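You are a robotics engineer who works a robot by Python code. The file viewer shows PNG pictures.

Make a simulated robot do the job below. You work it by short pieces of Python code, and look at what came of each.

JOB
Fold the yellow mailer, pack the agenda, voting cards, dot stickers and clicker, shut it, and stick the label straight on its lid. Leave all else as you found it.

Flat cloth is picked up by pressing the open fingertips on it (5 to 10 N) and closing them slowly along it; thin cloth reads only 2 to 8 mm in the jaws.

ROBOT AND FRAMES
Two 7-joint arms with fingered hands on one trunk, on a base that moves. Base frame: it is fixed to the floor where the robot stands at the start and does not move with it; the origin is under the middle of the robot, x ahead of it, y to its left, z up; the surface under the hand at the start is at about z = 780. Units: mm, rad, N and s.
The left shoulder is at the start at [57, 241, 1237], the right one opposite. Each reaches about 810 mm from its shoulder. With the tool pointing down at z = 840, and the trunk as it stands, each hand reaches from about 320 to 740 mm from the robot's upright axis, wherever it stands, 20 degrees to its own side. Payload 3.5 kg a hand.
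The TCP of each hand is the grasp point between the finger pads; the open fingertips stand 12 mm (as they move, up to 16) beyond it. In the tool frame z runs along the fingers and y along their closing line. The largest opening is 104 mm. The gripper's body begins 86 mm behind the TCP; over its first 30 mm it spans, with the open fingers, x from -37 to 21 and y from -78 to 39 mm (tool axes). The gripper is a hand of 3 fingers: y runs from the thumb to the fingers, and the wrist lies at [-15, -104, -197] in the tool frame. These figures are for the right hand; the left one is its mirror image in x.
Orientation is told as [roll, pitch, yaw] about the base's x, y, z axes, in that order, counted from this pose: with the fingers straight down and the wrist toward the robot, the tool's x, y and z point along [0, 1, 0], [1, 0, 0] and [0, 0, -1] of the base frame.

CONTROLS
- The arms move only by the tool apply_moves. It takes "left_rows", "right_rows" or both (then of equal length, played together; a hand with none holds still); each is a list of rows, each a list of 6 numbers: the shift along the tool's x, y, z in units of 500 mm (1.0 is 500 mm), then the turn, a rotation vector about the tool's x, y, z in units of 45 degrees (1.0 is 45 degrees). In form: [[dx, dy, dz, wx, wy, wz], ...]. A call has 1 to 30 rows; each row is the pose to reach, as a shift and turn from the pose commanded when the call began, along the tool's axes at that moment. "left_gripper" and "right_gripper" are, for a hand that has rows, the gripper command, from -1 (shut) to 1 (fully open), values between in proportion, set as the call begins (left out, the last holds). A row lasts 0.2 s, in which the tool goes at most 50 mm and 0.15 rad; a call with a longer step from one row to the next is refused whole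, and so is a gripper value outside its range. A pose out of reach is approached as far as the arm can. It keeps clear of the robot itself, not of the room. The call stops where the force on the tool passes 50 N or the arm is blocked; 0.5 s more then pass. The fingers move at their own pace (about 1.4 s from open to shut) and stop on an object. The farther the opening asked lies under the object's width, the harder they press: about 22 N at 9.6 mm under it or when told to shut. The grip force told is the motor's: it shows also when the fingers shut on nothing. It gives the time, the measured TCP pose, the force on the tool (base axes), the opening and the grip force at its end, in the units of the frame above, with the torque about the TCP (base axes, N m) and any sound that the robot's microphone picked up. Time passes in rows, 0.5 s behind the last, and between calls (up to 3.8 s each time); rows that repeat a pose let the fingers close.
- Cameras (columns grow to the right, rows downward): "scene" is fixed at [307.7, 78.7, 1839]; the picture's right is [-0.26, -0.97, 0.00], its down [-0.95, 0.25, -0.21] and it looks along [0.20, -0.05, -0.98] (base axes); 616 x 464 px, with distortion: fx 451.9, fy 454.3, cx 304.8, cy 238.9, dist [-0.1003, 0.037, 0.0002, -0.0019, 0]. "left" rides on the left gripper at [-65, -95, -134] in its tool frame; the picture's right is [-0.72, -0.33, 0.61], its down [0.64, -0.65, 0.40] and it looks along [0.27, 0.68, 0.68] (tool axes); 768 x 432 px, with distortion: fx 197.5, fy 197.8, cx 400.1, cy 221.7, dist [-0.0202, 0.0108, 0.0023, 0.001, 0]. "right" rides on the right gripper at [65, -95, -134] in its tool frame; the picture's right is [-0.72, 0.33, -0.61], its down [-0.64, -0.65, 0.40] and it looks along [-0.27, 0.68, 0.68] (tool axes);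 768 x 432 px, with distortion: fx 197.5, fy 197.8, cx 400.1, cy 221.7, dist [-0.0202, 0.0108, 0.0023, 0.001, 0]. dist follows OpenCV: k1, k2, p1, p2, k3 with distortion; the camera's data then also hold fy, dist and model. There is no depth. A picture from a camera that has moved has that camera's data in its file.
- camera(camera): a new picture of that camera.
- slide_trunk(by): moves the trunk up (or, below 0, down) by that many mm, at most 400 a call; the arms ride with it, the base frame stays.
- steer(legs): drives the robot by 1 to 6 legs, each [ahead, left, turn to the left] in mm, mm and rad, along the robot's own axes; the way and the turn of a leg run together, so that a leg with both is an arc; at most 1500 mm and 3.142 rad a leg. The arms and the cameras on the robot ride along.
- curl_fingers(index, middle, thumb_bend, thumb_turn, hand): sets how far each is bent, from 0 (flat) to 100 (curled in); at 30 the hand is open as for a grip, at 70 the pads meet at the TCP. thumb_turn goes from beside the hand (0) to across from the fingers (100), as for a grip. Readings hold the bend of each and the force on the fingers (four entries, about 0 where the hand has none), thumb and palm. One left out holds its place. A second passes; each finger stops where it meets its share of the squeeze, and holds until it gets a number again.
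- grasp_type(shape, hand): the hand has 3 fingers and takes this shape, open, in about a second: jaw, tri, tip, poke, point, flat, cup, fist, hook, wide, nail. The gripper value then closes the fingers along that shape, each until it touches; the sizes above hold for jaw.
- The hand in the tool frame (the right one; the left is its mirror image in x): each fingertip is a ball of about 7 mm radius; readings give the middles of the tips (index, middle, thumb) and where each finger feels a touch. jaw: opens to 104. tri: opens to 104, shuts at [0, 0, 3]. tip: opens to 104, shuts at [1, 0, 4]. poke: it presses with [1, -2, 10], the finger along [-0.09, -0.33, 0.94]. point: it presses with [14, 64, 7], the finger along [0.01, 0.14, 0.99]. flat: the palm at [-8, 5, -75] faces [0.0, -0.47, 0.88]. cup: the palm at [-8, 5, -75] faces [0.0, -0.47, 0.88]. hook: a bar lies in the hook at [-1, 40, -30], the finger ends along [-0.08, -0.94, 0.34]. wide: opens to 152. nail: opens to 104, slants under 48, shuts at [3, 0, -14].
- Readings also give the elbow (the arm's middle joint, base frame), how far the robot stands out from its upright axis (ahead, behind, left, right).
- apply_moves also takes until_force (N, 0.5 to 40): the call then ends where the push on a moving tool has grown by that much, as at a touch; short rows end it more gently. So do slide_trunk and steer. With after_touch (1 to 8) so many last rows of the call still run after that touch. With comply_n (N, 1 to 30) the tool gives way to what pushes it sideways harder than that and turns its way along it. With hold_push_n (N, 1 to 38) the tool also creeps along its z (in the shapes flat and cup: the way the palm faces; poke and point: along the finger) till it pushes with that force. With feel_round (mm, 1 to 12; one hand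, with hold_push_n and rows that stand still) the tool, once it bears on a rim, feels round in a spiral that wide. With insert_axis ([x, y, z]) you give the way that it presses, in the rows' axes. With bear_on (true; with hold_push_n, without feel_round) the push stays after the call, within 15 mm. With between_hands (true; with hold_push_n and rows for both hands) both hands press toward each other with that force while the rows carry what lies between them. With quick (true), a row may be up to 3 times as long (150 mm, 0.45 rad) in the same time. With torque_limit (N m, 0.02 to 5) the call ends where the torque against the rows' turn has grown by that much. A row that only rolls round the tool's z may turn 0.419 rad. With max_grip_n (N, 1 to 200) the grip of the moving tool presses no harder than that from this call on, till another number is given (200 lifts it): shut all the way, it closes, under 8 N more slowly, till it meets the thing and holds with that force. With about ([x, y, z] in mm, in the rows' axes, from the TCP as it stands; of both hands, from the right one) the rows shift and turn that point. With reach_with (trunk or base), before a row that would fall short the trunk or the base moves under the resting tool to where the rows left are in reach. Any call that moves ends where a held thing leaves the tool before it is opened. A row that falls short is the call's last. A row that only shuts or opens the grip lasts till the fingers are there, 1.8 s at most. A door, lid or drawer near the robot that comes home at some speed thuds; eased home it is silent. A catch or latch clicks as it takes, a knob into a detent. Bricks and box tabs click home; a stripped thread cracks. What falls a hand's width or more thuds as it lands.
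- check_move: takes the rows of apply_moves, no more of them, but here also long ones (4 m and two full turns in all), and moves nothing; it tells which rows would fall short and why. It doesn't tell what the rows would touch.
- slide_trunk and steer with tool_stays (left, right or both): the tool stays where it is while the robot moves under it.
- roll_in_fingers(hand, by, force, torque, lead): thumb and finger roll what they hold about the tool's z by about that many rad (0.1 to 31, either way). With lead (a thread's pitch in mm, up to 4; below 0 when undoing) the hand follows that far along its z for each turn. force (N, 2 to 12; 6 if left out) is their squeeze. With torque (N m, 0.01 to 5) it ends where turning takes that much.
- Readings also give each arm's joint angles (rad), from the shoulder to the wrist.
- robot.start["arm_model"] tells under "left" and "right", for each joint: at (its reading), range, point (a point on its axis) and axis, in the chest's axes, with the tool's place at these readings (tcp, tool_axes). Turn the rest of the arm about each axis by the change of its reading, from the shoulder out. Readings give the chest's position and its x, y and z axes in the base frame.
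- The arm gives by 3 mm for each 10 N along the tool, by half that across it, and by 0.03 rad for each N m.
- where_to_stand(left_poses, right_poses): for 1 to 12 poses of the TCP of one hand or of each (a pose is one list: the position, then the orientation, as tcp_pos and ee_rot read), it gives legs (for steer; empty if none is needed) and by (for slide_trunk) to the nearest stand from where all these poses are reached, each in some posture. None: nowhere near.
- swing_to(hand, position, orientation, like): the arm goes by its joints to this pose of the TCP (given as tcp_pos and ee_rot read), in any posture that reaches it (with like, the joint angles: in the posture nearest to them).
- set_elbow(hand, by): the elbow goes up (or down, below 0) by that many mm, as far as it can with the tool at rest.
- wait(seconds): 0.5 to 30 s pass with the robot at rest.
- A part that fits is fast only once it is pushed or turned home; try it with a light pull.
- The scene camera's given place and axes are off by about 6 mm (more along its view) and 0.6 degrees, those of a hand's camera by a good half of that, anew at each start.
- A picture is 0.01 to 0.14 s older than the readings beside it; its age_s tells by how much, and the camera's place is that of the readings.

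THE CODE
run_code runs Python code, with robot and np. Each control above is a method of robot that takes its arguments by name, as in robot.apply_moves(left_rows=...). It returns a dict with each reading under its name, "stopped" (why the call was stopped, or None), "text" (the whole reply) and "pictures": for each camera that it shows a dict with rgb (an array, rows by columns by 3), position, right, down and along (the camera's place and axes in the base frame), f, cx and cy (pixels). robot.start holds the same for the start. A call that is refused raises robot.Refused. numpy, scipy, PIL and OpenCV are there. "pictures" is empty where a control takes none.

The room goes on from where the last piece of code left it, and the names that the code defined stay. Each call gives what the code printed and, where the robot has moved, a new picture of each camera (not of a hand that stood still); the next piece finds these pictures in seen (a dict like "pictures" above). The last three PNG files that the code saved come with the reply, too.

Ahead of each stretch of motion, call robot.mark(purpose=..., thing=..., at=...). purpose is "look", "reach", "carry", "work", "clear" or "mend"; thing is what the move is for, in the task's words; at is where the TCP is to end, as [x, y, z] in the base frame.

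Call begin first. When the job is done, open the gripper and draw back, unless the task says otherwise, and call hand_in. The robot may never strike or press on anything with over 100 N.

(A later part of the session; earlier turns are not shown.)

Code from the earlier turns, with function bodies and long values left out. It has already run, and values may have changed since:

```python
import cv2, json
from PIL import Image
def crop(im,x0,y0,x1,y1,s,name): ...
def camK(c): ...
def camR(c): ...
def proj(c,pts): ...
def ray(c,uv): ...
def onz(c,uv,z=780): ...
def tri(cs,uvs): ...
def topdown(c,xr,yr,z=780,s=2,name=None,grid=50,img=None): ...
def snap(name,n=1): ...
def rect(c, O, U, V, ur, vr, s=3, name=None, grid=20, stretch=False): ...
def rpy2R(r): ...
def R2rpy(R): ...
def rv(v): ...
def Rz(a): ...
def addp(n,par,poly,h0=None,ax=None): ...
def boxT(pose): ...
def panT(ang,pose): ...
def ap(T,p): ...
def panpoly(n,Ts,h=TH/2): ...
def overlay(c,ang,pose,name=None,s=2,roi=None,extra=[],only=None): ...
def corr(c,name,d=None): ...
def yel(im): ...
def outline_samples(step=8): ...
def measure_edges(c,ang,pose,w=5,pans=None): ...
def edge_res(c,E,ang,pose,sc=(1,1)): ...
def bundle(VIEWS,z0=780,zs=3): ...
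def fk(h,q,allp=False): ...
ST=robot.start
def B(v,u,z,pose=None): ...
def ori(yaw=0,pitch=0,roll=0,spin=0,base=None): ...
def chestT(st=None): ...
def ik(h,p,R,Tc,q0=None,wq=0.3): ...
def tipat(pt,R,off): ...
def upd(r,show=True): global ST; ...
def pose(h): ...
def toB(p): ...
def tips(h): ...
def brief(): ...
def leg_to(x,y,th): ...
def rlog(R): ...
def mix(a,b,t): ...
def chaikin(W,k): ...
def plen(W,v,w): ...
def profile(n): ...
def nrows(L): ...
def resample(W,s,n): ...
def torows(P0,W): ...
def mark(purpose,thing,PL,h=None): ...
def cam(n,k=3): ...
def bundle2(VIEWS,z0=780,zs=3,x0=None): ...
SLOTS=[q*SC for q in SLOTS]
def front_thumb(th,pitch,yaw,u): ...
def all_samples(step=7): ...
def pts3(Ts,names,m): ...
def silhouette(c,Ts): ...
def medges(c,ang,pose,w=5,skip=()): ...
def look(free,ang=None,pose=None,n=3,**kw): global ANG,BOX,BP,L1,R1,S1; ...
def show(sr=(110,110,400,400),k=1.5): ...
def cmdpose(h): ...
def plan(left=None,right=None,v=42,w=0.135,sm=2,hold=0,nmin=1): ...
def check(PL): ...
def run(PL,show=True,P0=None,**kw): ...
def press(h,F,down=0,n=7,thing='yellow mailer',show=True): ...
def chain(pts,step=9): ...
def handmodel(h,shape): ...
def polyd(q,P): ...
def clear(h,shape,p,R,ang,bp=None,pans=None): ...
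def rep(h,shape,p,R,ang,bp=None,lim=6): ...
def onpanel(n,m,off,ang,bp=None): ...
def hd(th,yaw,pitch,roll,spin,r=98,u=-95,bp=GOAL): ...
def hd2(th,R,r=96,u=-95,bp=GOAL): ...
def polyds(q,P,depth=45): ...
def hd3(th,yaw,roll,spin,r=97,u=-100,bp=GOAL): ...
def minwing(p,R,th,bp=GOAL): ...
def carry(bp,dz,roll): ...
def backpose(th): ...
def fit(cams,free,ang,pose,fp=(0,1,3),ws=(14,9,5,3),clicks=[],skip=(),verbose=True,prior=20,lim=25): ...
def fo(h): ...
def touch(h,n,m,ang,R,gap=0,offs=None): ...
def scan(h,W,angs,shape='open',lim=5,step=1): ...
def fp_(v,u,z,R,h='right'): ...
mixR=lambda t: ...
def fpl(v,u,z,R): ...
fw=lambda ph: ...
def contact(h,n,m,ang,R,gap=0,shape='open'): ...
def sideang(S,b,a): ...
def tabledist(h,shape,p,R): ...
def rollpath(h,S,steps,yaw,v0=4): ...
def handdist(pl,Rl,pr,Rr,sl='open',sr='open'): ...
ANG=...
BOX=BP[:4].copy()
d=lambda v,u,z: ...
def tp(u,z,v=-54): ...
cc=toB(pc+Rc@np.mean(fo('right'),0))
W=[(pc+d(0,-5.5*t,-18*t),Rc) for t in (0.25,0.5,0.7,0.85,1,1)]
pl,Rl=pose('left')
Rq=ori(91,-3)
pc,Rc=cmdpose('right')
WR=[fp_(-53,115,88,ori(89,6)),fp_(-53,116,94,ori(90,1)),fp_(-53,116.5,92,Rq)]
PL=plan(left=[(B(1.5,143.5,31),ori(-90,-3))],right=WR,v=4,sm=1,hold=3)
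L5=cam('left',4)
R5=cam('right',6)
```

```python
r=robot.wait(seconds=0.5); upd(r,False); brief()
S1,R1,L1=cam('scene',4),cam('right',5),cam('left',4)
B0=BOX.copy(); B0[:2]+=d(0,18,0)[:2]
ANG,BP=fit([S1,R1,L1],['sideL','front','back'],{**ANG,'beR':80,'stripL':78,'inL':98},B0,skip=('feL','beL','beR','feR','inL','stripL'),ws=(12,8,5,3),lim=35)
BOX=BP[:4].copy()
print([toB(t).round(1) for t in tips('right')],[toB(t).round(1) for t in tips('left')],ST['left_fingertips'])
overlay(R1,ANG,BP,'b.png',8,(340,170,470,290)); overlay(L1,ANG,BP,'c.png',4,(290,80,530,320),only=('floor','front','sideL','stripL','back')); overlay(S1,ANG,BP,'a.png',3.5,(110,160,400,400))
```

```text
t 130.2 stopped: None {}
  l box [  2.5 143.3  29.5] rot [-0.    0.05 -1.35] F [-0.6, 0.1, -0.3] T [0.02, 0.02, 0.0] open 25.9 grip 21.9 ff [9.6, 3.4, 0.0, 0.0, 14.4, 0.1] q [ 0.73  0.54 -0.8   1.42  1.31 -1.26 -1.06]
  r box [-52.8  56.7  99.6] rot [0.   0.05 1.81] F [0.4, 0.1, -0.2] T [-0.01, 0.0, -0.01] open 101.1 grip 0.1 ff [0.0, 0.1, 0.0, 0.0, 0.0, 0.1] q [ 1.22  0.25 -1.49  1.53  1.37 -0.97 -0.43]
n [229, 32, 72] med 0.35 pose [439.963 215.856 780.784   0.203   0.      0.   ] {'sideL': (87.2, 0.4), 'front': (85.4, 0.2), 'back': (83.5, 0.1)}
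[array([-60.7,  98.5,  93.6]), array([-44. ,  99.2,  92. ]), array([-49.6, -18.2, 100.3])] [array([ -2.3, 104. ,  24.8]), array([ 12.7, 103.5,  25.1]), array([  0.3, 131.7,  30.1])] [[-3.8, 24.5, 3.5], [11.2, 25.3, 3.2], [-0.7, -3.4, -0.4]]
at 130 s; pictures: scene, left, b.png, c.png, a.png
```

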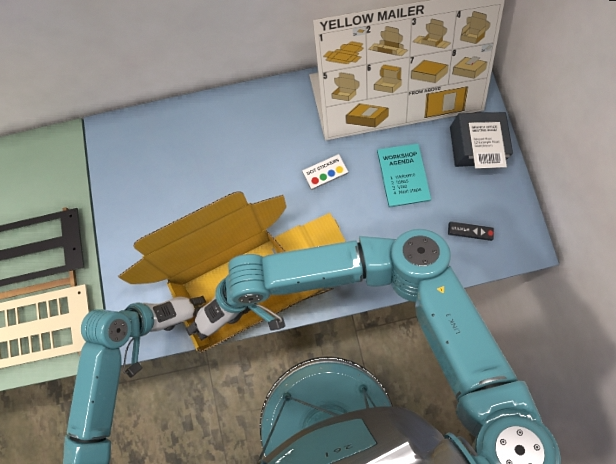

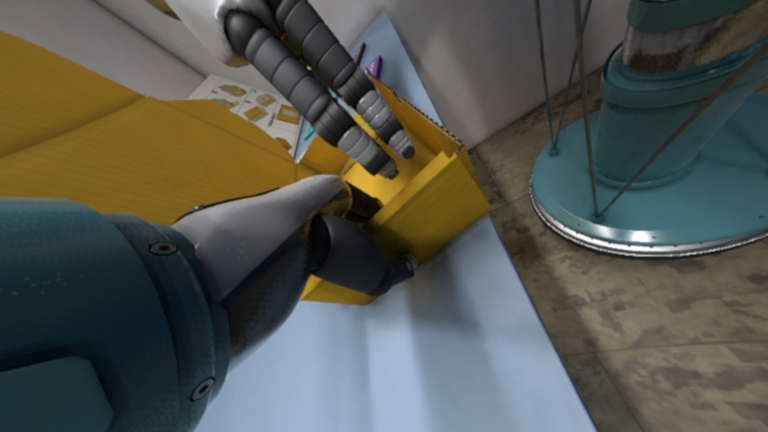

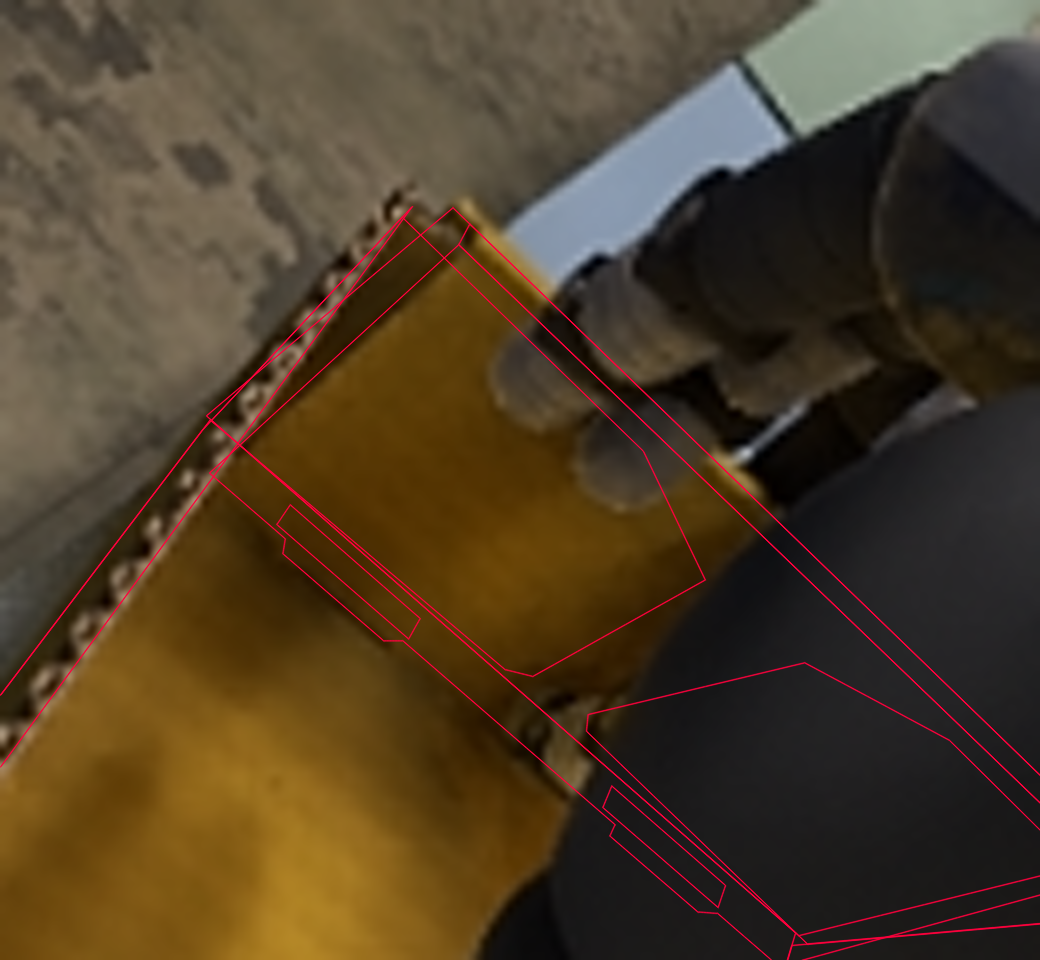

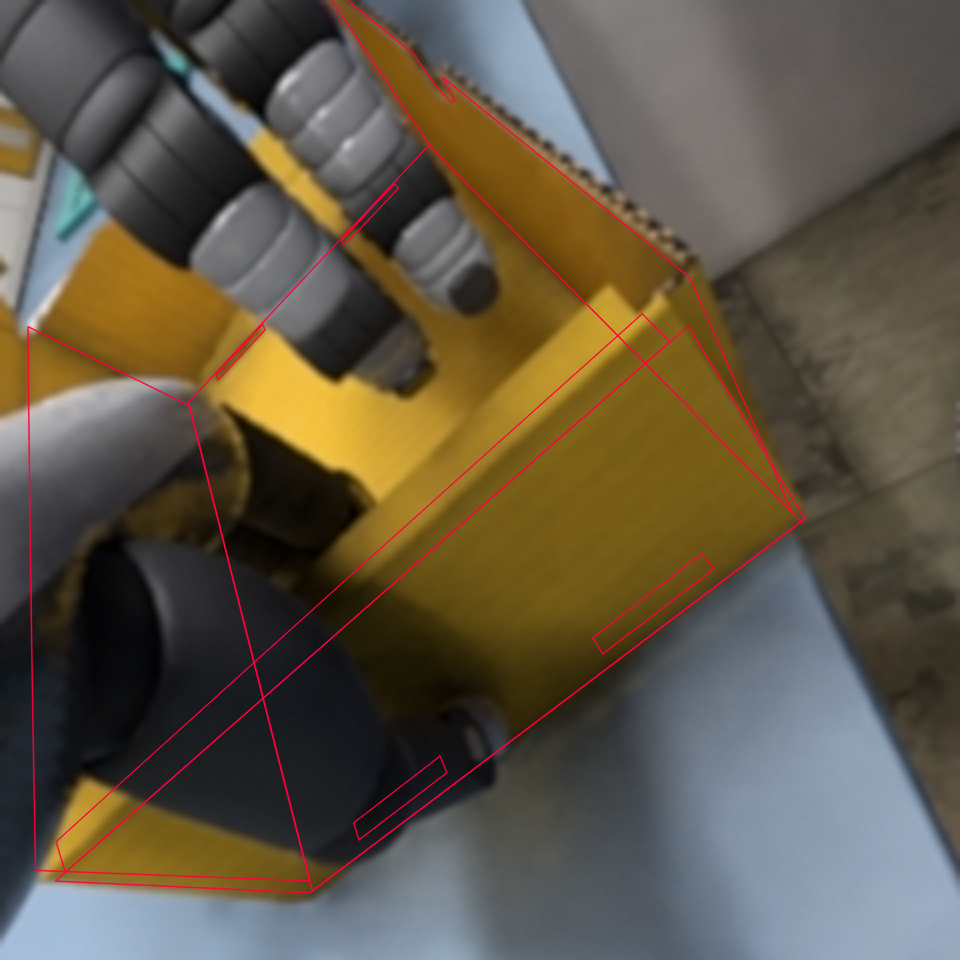

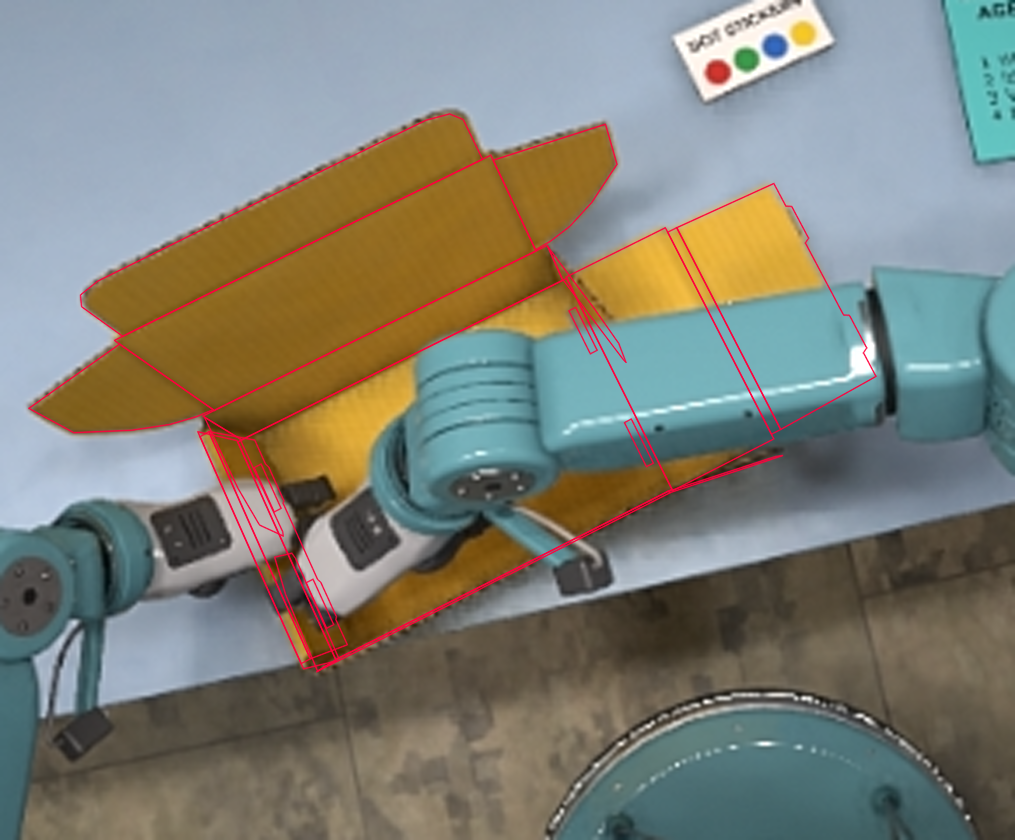

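```python
pl,Rl=pose('left'); Rq=ori(91,-3)
PL=plan(left=[(pl+d(0,-1,-13),Rl)],right=[fp_(-53,108,98,Rq),fp_(-53,116.5,95,Rq)],v=2.8,sm=1,hold=2); mark('mend','yellow mailer',PL)
r=run(PL)
S1,R1,L1=cam('scene',4),cam('right',5),cam('left',4)
ANG,BP=fit([S1,R1,L1],['sideL','front','back'],{**ANG,'sideL':89,'stripL':78,'inL':102},BOX,skip=('feL','beL','beR','feR','inL','stripL'),ws=(12,8,5,3),lim=35)
BOX=BP[:4].copy()
print([toB(t).round(1) for t in tips('right')],[toB(t).round(1) for t in tips('left')],ST['left_fingertips'])
crop(R1['rgb'],340,170,470,290,8,'b.png'); overlay(L1,ANG,BP,'c.png',4,(290,80,530,320),only=('floor','front','sideL','stripL','back'))
```

```text
t 132.6 stopped: None {}
  l box [  2.2 127.2  23.7] rot [ 0.    0.04 -1.35] F [-2.0, 2.0, 12.4] T [-0.11, 0.0, -0.03] open 23.2 grip 21.7 ff [11.2, 4.8, 0.0, 0.0, 18.5, 0.0] q [ 0.72  0.54 -0.8   1.4   1.31 -1.24 -1.08]
  r box [-55.4  58.6 100.8] rot [-0.    0.06  1.79] F [0.2, -0.1, -0.2] T [0.01, -0.01, 0.04] open 101.1 grip 0.1 ff [0.0, 0.1, 0.1, 0.0, 0.0, 0.0] q [ 1.23  0.2  -1.5   1.51  1.33 -0.97 -0.37]
n [219, 12, 76] med 0.42 pose [439.21  216.421 780.784   0.203   0.      0.   ] {'sideL': (89.6, 0.4), 'front': (85.8, 0.2), 'back': (84.2, 0.1)}
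[array([-61.8, 115.9,  94.5]), array([-45.1, 116.3,  93.1]), array([-53.1,  -1. , 101.7])] [array([ -1.6, 103.9,  19.5]), array([ 14.8, 102.2,  20.7]), array([  3.2, 129.5,  23.9])] [[-4.9, 22.7, 3.3], [11.5, 24.6, 2.1], [0.4, -3.0, -0.1]]
at 133 s; pictures: scene, right, left, b.png, c.png
```

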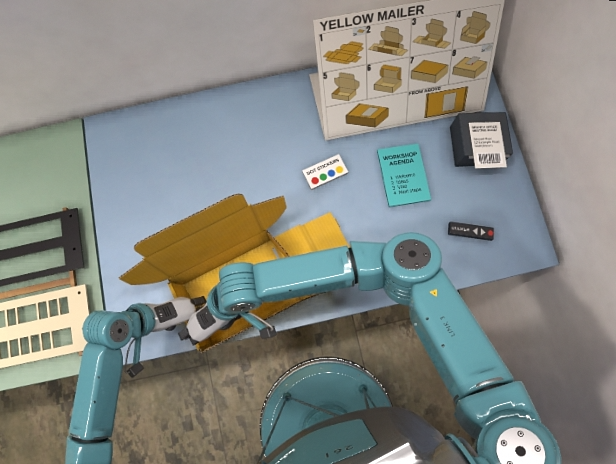

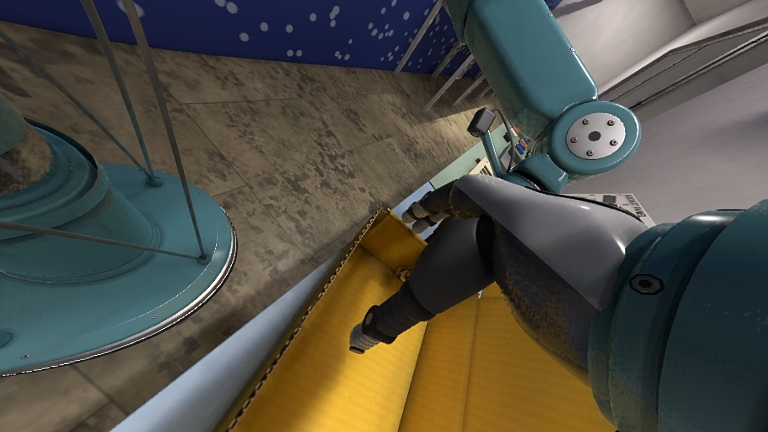

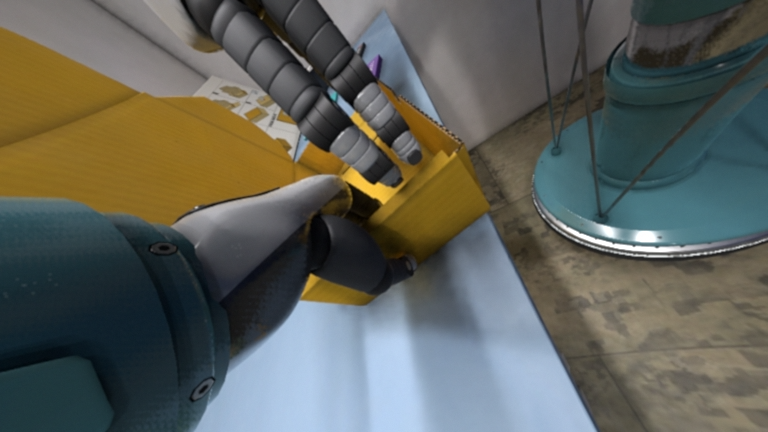

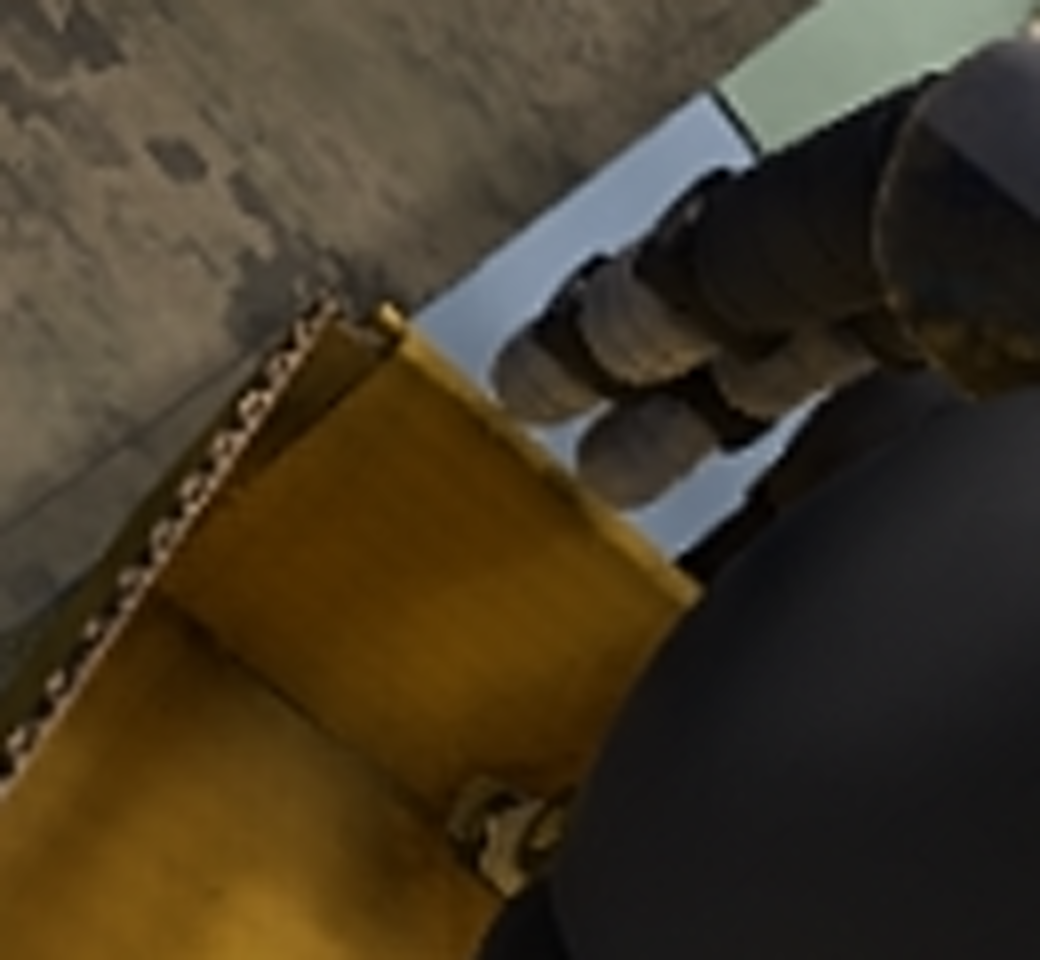

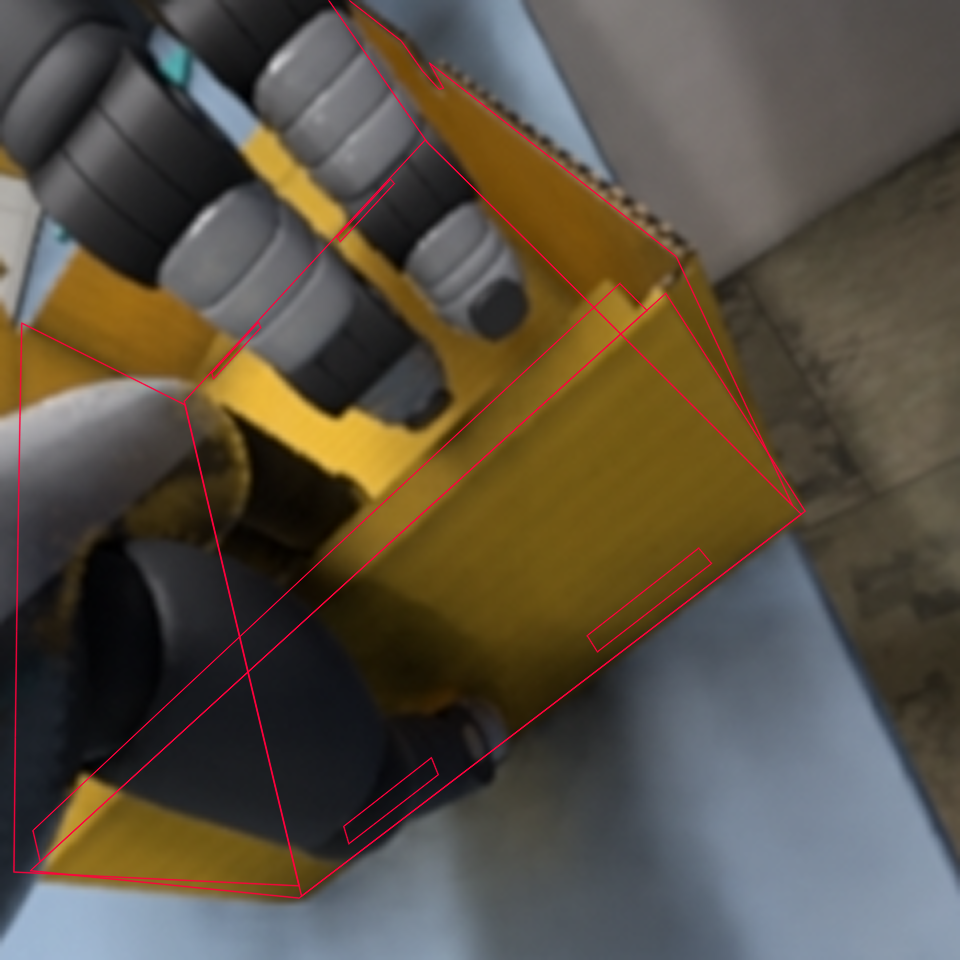

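```python
p,R=pose('left'); print(ST['left_touch'],[None if t is None else toB(p+R@np.array(t)).round(1) for t in ST['left_touch']])
print([q.round(1) for q in SLOTS])
R8=cam('right',10)
def enh(im,x0,y0,x1,y1,s,name,g=0.7):
    a=im[y0:y1,x0:x1].astype(np.float32); lum=a.mean(2); lo,hi=np.percentile(lum,[1,99]); l=np.clip((lum-lo)/(hi-lo),0,1)**g
    o=cv2.resize((l*255).astype(np.uint8),None,fx=s,fy=s,interpolation=cv2.INTER_CUBIC); o=np.dstack([o]*3)
    if name: Image.fromarray(o).save(name)
    return o
o=enh(R8['rgb'],352,232,412,292,16,None)
def draw(o,c,P,x0,y0,s,col=(255,0,60),closed=True):
    uv=(proj(c,np.array(P))-[x0,y0]+0.5)*s-0.5
    cv2.polylines(o,[np.round(uv).astype(np.int32)],closed,col,1,cv2.LINE_AA)
o=np.ascontiguousarray(o)
for q in SLOTS: draw(o,R8,[B(v,u,2) for v,u in q],352,232,16)
for u in (100,105,110): draw(o,R8,[B(-75,u,2),B(-60,u,2)],352,232,16,(0,255,0),False); draw(o,R8,[B(-22,u,2),B(-12,u,2)],352,232,16,(0,255,0),False)
Image.fromarray(o).save('a.png')
```

```text
[[-5.3, 18.9, 4.2], [10.8, 18.7, 2.7], [0.3, 1.7, -0.2]] [array([ -2.1, 107.7,  18.7]), array([ 14. , 108.1,  20.3]), array([  3.2, 124.8,  23.8])]
[array([[ 25.8, 114.6],
       [ 58.5, 114.6],
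       [ 58.5, 119.7],
       [ 25.8, 119.7]]), array([[  25.8, -114.6],
       [  58.5, -114.6],
       [  58.5, -119.7],
       [  25.8, -119.7]]), array([[-25.8, 114.6],
       [-58.5, 114.6],
       [-58.5, 119.7],
       [-25.8, 119.7]]), array([[ -25.8, -114.6],
       [ -58.5, -114.6],
       [ -58.5, -119.7],
       [ -25.8, -119.7]])]
at 133 s; pictures: a.png
```

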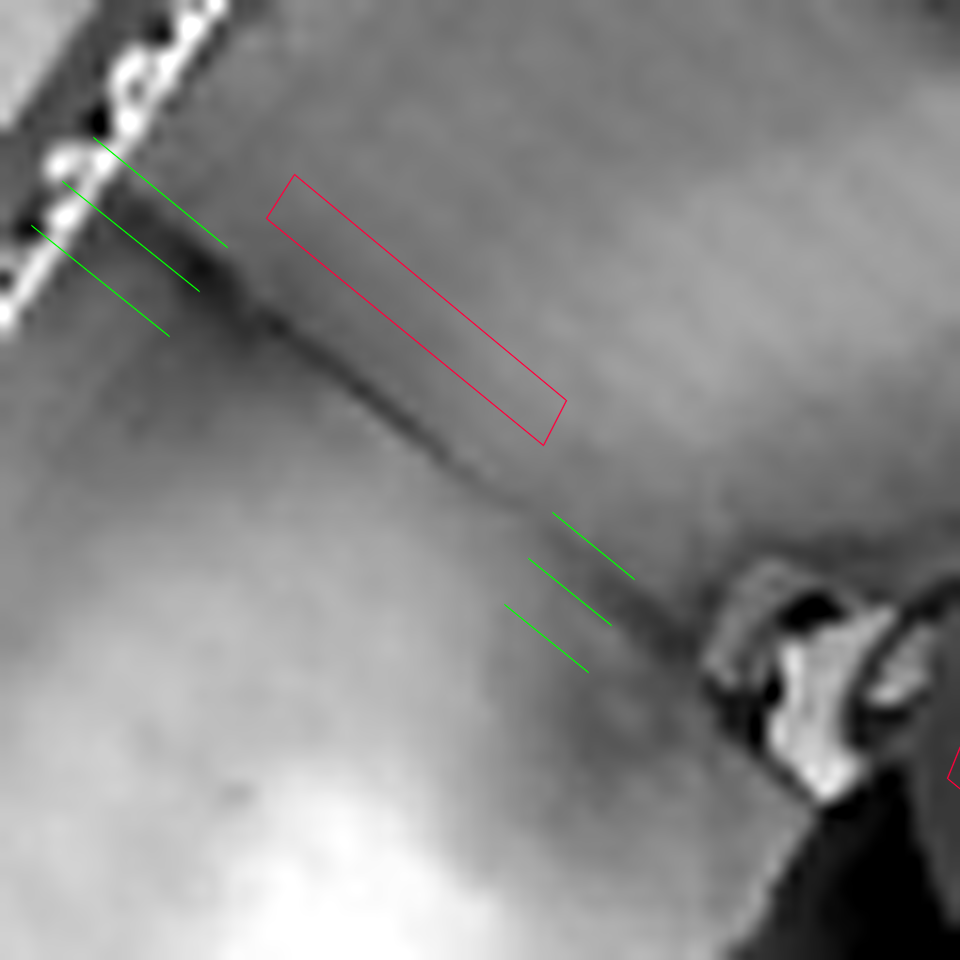

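```python
pl,Rl=cmdpose('left'); print(toB(pl))
WR=[fp_(-53,u,z,Rq) for u,z in [(121,91),(123.3,86),(122,81),(120.3,76),(118.8,71),(117.5,67)]]
WL=[(pl+d(0,0,6*t),Rl) for t in (0,0,0.2,0.5,0.8,1)]
WL+=[(pl+d(0,u,6.5),Rl) for u in (3,6,9,11,12,12)]; WR+=[WR[-1]]*6
PL={'left':WL,'right':WR}; mark('mend','yellow mailer',PL)
r=run(PL)
def touches(h):
    p,R=pose(h); return [None if t is None else toB(p+R@np.array(t)).round(1) for t in (ST.get(h+'_touch') or [])]
print([toB(t).round(1) for t in tips('right')],touches('right'),touches('left'))
L5=cam('left',4); crop(L5['rgb'],290,80,530,320,4,'c.png')
R5=cam('right',6); crop(R5['rgb'],340,180,470,300,8,'b.png')
```

```text
[  1.681 126.665  16.516]
t 135.3 stopped: None {}
  l box [  1.5 135.1  24.3] rot [ 0.    0.04 -1.35] F [2.8, -6.5, 0.0] T [-0.01, -0.05, 0.09] open 22.4 grip 21.7 ff [12.8, 4.7, 0.0, 0.1, 11.2, 0.0] q [ 0.72  0.55 -0.79  1.41  1.32 -1.25 -1.09]
  r box [-56.4  65.   84.6] rot [-0.    0.    1.79] F [-2.8, 7.9, 16.8] T [1.04, 0.27, 0.08] open 101.6 grip 0.0 ff [14.3, 6.2, 0.0, 0.1, 0.0, 0.0] q [ 1.18  0.19 -1.51  1.47  1.34 -0.89 -0.42]
[array([-63.3, 120.5,  81.1]), array([-46.4, 124.4,  80.2]), array([-55.5,   5.1,  82.6])] [array([-63.9, 119.6,  77.5]), array([-47.1, 122.3,  78. ]), None] [array([ -2.9, 115.4,  19.2]), array([ 11.7, 117.4,  20.7]), array([  1.3, 130.7,  24.5])]
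at 135 s; pictures: scene, right, left, c.png, b.png
```

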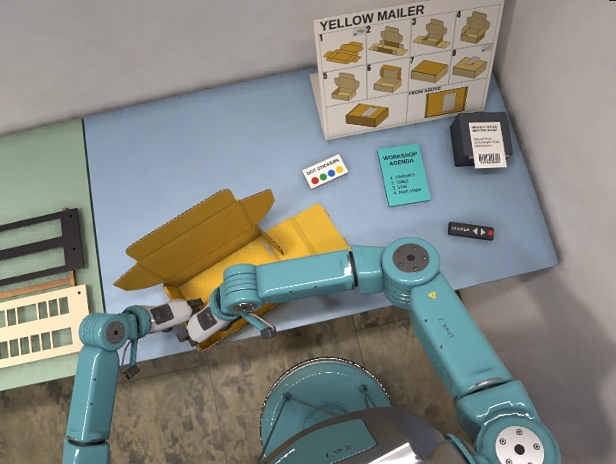

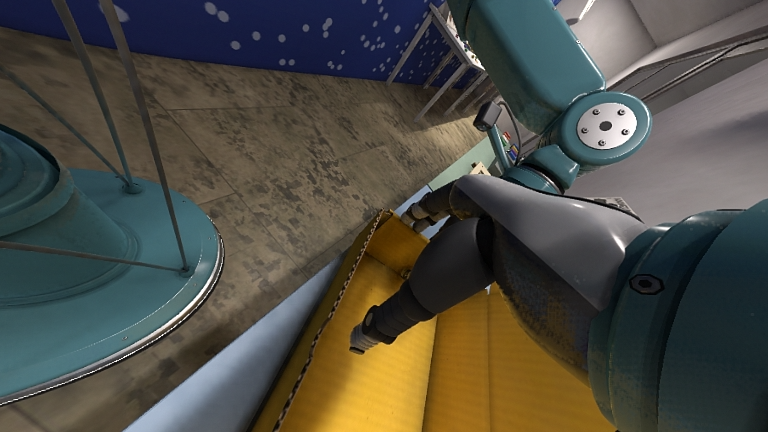

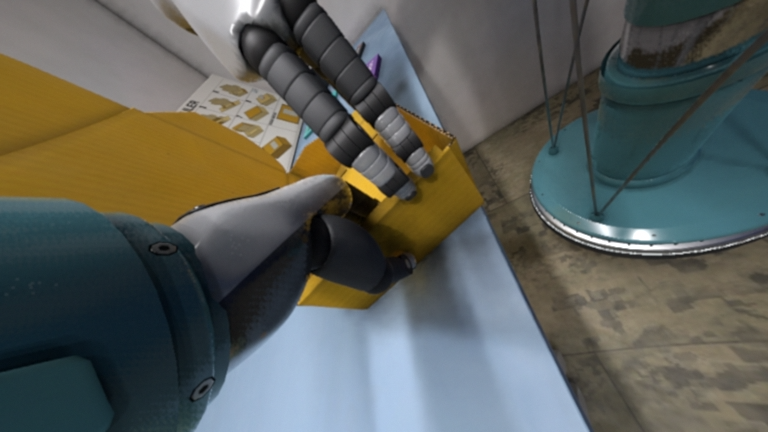

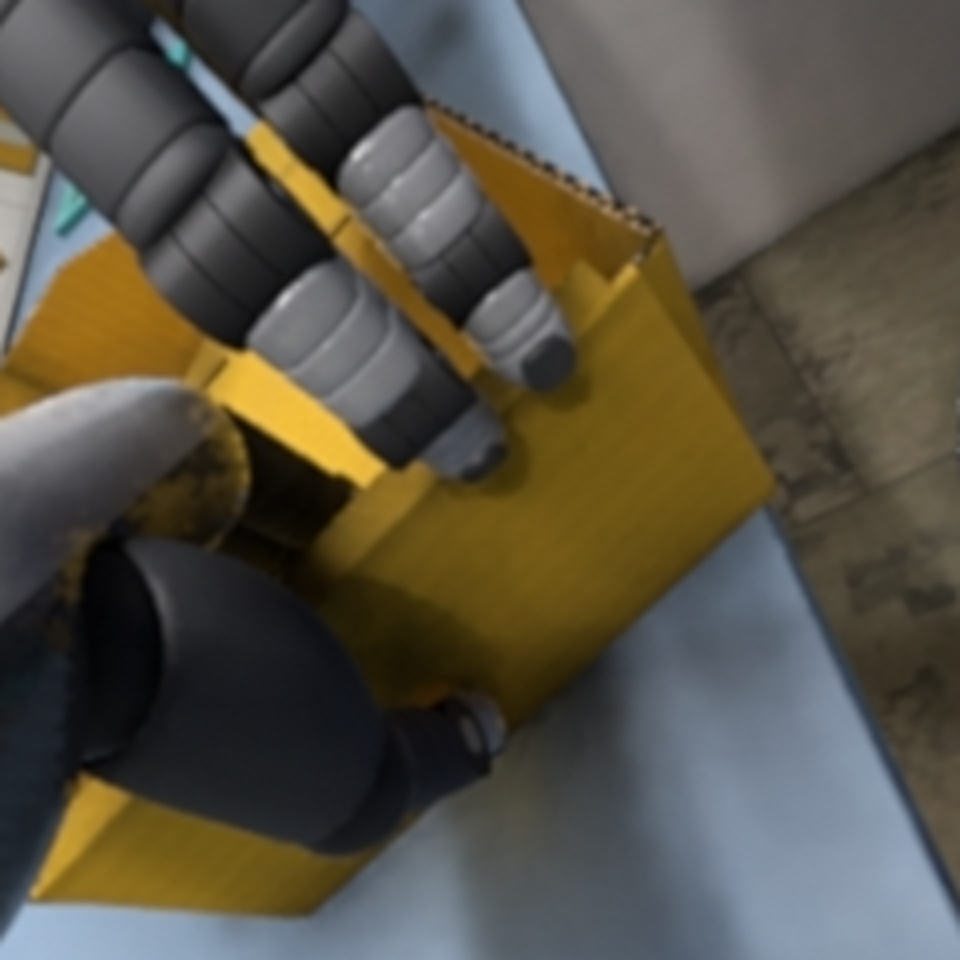

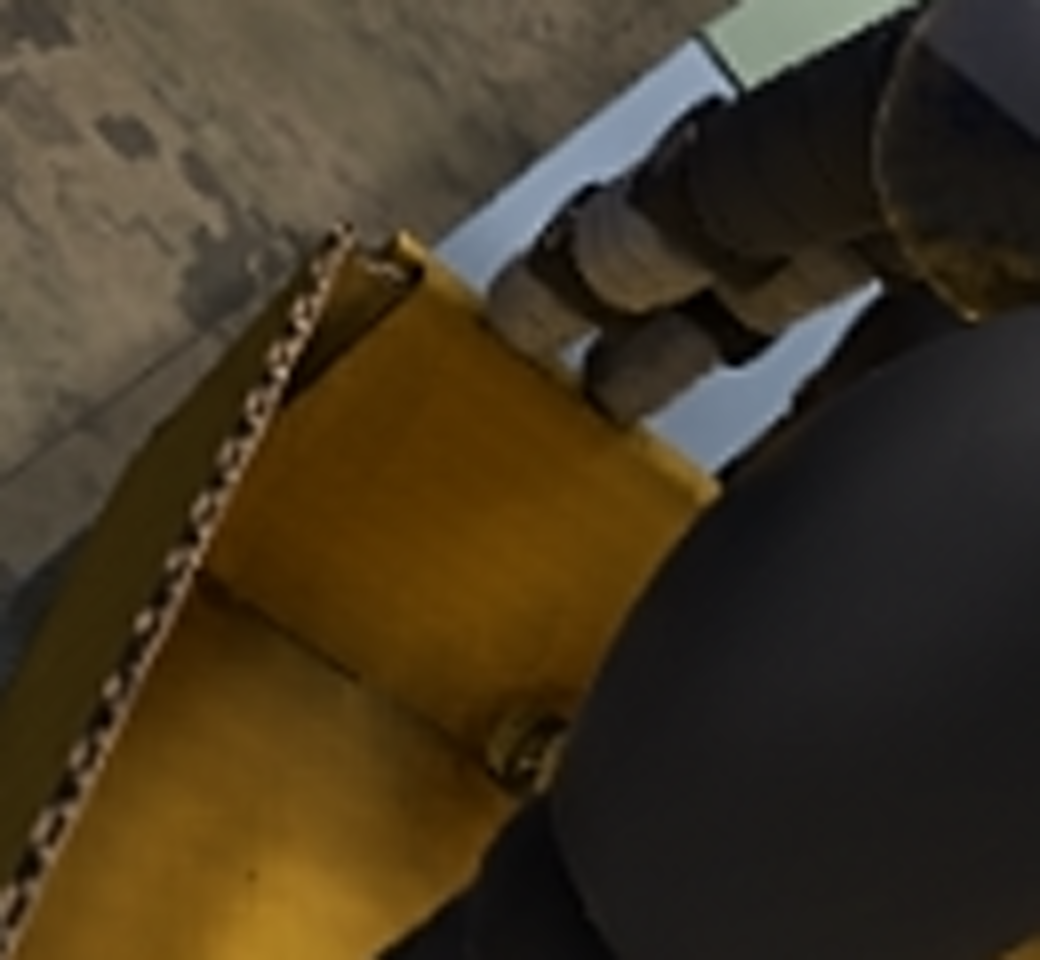

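```python
S1,R1,L1=cam('scene',4),cam('right',5),cam('left',4)
B0=BOX.copy(); B0[:2]+=[12,6]; B0[3]+=0.09
ANG,BP=fit([S1,R1,L1],['sideL','front','back'],{**ANG,'sideL':90},B0,skip=('feL','beL','beR','feR','inL','stripL'),ws=(14,9,5,3),lim=35)
BOX=BP[:4].copy()
print(touches('right'),touches('left'),toB(pose('left')[0]),toB(cmdpose('left')[0]))
overlay(R1,ANG,BP,'b.png',8,(340,180,470,300)); overlay(S1,ANG,BP,'a.png',3.5,(100,160,400,400))
```

```text
n [198, 19, 74] med 0.35 pose [448.292 224.412 780.784   0.293   0.      0.   ] {'sideL': (89.3, 0.4), 'front': (85.3, 0.3), 'back': (84.4, 0.1)}
[array([-63.9, 119.8,  77.5]), array([-47. , 120.9,  78. ]), None] [array([ -3.6, 110.1,  19.2]), array([ 11.1, 110.9,  20.7]), array([  2. , 125.1,  24.5])] [  2.548 129.357  24.316] [  3.082 132.928  23.016]
at 135 s; pictures: b.png, a.png
```

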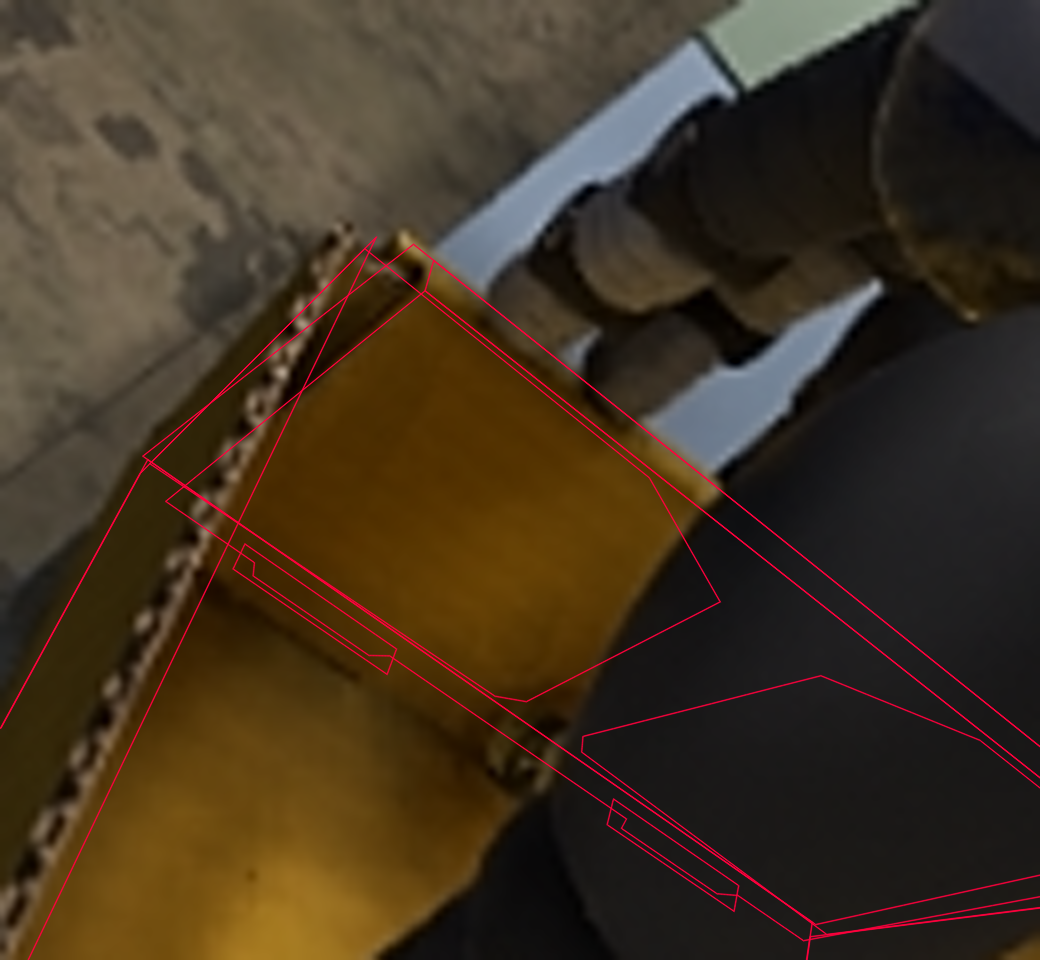

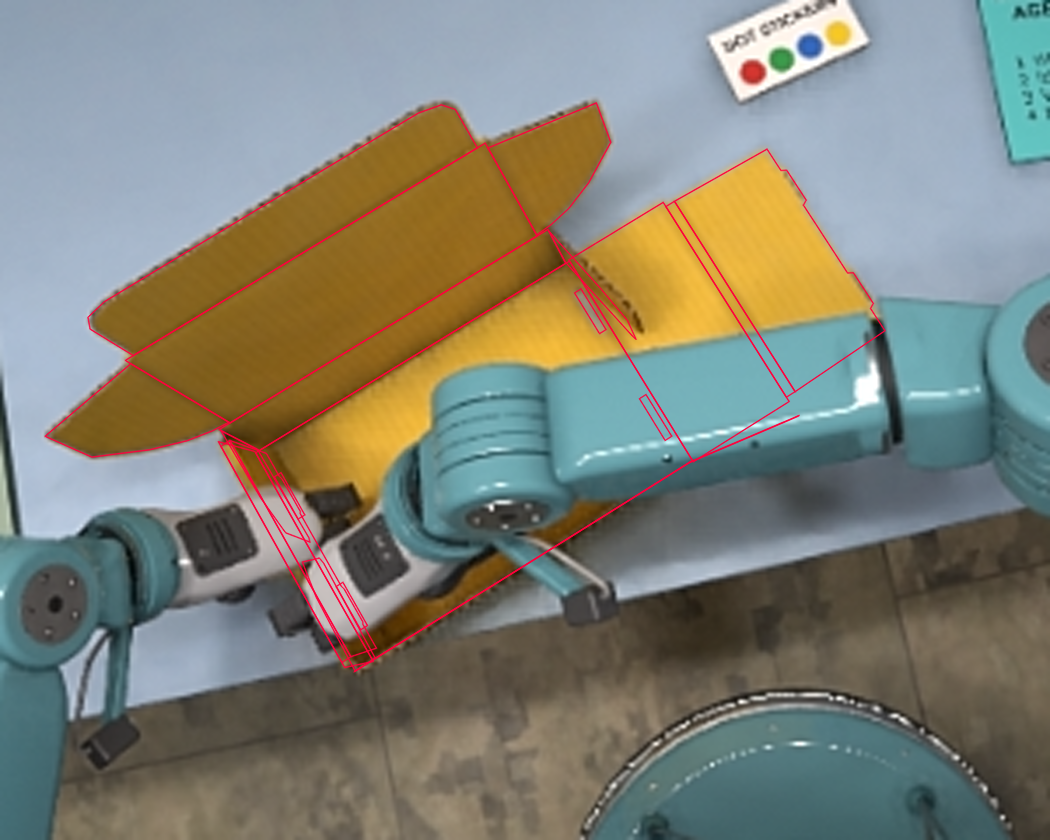

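```python
pl,Rl=pose('left')
Rf=ori(88,-8)
WR=[fp_(-54,119,93,ori(86,-3)),fp_(-48,85,92,ori(86,-4)),fp_(-15,48,70,ori(87,-6)),fp_(3,42,35,Rf),fp_(3,42,12,Rf)]
PL=plan(left=[(pl,Rl)],right=WR,v=30); print(check(PL))
for (p,R) in PL['right']: print(toB(p).round(0),rep('right','open',p,R,{**ANG,'beR':76},BOX,8),handdist(pl,Rl,p,R,'shut'))
```

```text
8 rows; every row is in reach
[-60.  59.  85.] {'feL/index': -3.5, 'feL/middle': -4.6, 'sideL/index': -1.8, 'sideL/middle': -1.0, 'stripL/index': -6.6, 'stripL/middle': -7.8, 'inL/index': -6.3, 'inL/middle': -7.8} (16.7, np.str_('palm'), np.str_('middle'))
[-58.  47. 100.] {} (16.4, np.str_('palm'), np.str_('middle'))
[-49.  23.  96.] {} (6.9, np.str_('index'), np.str_('middle'))
[-34.   5.  88.] {} (12.1, np.str_('index'), np.str_('middle'))
[-18. -10.  73.] {} (24.6, np.str_('middle'), np.str_('middle'))
[ -5. -15.  52.] {} (26.5, np.str_('middle'), np.str_('middle'))
[ -2. -16.  33.] {} (27.6, np.str_('middle'), np.str_('middle'))
[ -2. -16.  24.] {'floor/index': 3.5, 'floor/middle': 2.5, 'table/index': 5.5, 'table/middle': 4.5} (27.6, np.str_('middle'), np.str_('middle'))
at 135 s; pictures: scene
```

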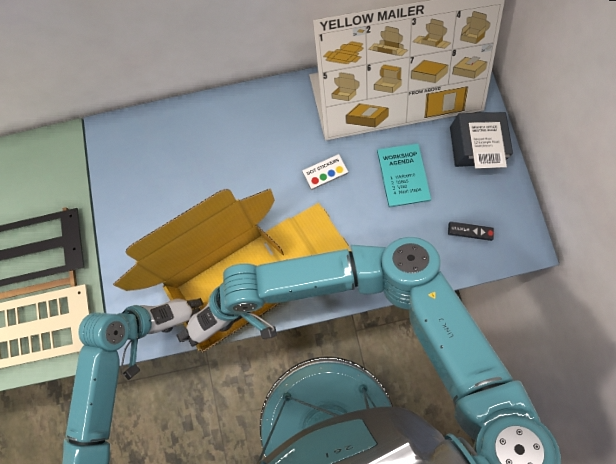

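```python
WR=[fp_(-56,119,96,ori(86,-3)),fp_(-55,72,94,ori(86,-4)),fp_(-22,42,70,ori(87,-6)),fp_(3,42,35,Rf),fp_(3,42,9,Rf)]
PL=plan(left=[(pl,Rl)],right=WR,v=30); print(min(handdist(pl,Rl,p,R,'shut')[0] for p,R in PL['right']))
mark('reach','yellow mailer',PL,'right'); r=run(PL,show=False)
r=press('right',30,down=14,n=7)
print(touches('right'),touches('left'))
S1,R1,L1=cam('scene',4),cam('right',8),cam('left',4)
ANG,BP=fit([S1,R1,L1],['sideL','front','back'],{**ANG,'sideL':90},BOX,skip=('feL','beL','beR','feR','inL','stripL'),ws=(9,5,3),lim=35)
BOX=BP[:4].copy(); print(touches('left'))
overlay(R1,ANG,BP,'a.png',6,(320,60,490,230),only=('floor','front')); crop(R1['rgb'],320,60,490,230,6,'b.png')
```

```text
17.6
t 139.4 stopped: None {}
  l box [  1.4 128.8  26.4] rot [ 0.    0.04 -1.34] F [2.6, 2.0, 0.3] T [0.03, 0.02, 0.09] open 13.3 grip 22.3 ff [9.4, 5.0, 0.0, 0.0, 15.7, 0.1] q [ 0.72  0.55 -0.79  1.4   1.32 -1.25 -1.09]
  r box [  0.6 -16.6  19.8] rot [-0.01  0.07  1.83] F [-3.5, -14.4, 35.6] T [1.84, 0.3, 0.27] open 103.8 grip 0.0 ff [0.0, 35.7, 0.1, 0.0, 0.0, 0.0] q [ 1.13  0.18 -1.45  1.07  1.54 -0.93 -0.93]
[None, array([10.7, 40.4,  2.4]), None] [array([ -5.8, 115.9,  22.4]), array([ 12.1, 114.9,  25.1]), array([  1.8, 124.5,  25.4])]
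n [220, 11, 85] med 0.45 pose [435.081 223.181 780.784   0.184   0.      0.   ] {'sideL': (90.8, 0.4), 'front': (86.4, 0.2), 'back': (84.4, 0.1)}
[array([ -5.1, 113.3,  22.4]), array([ 12.8, 114.3,  25.1]), array([  1.6, 122.7,  25.4])]
at 139 s; pictures: scene, right, left, a.png, b.png
```

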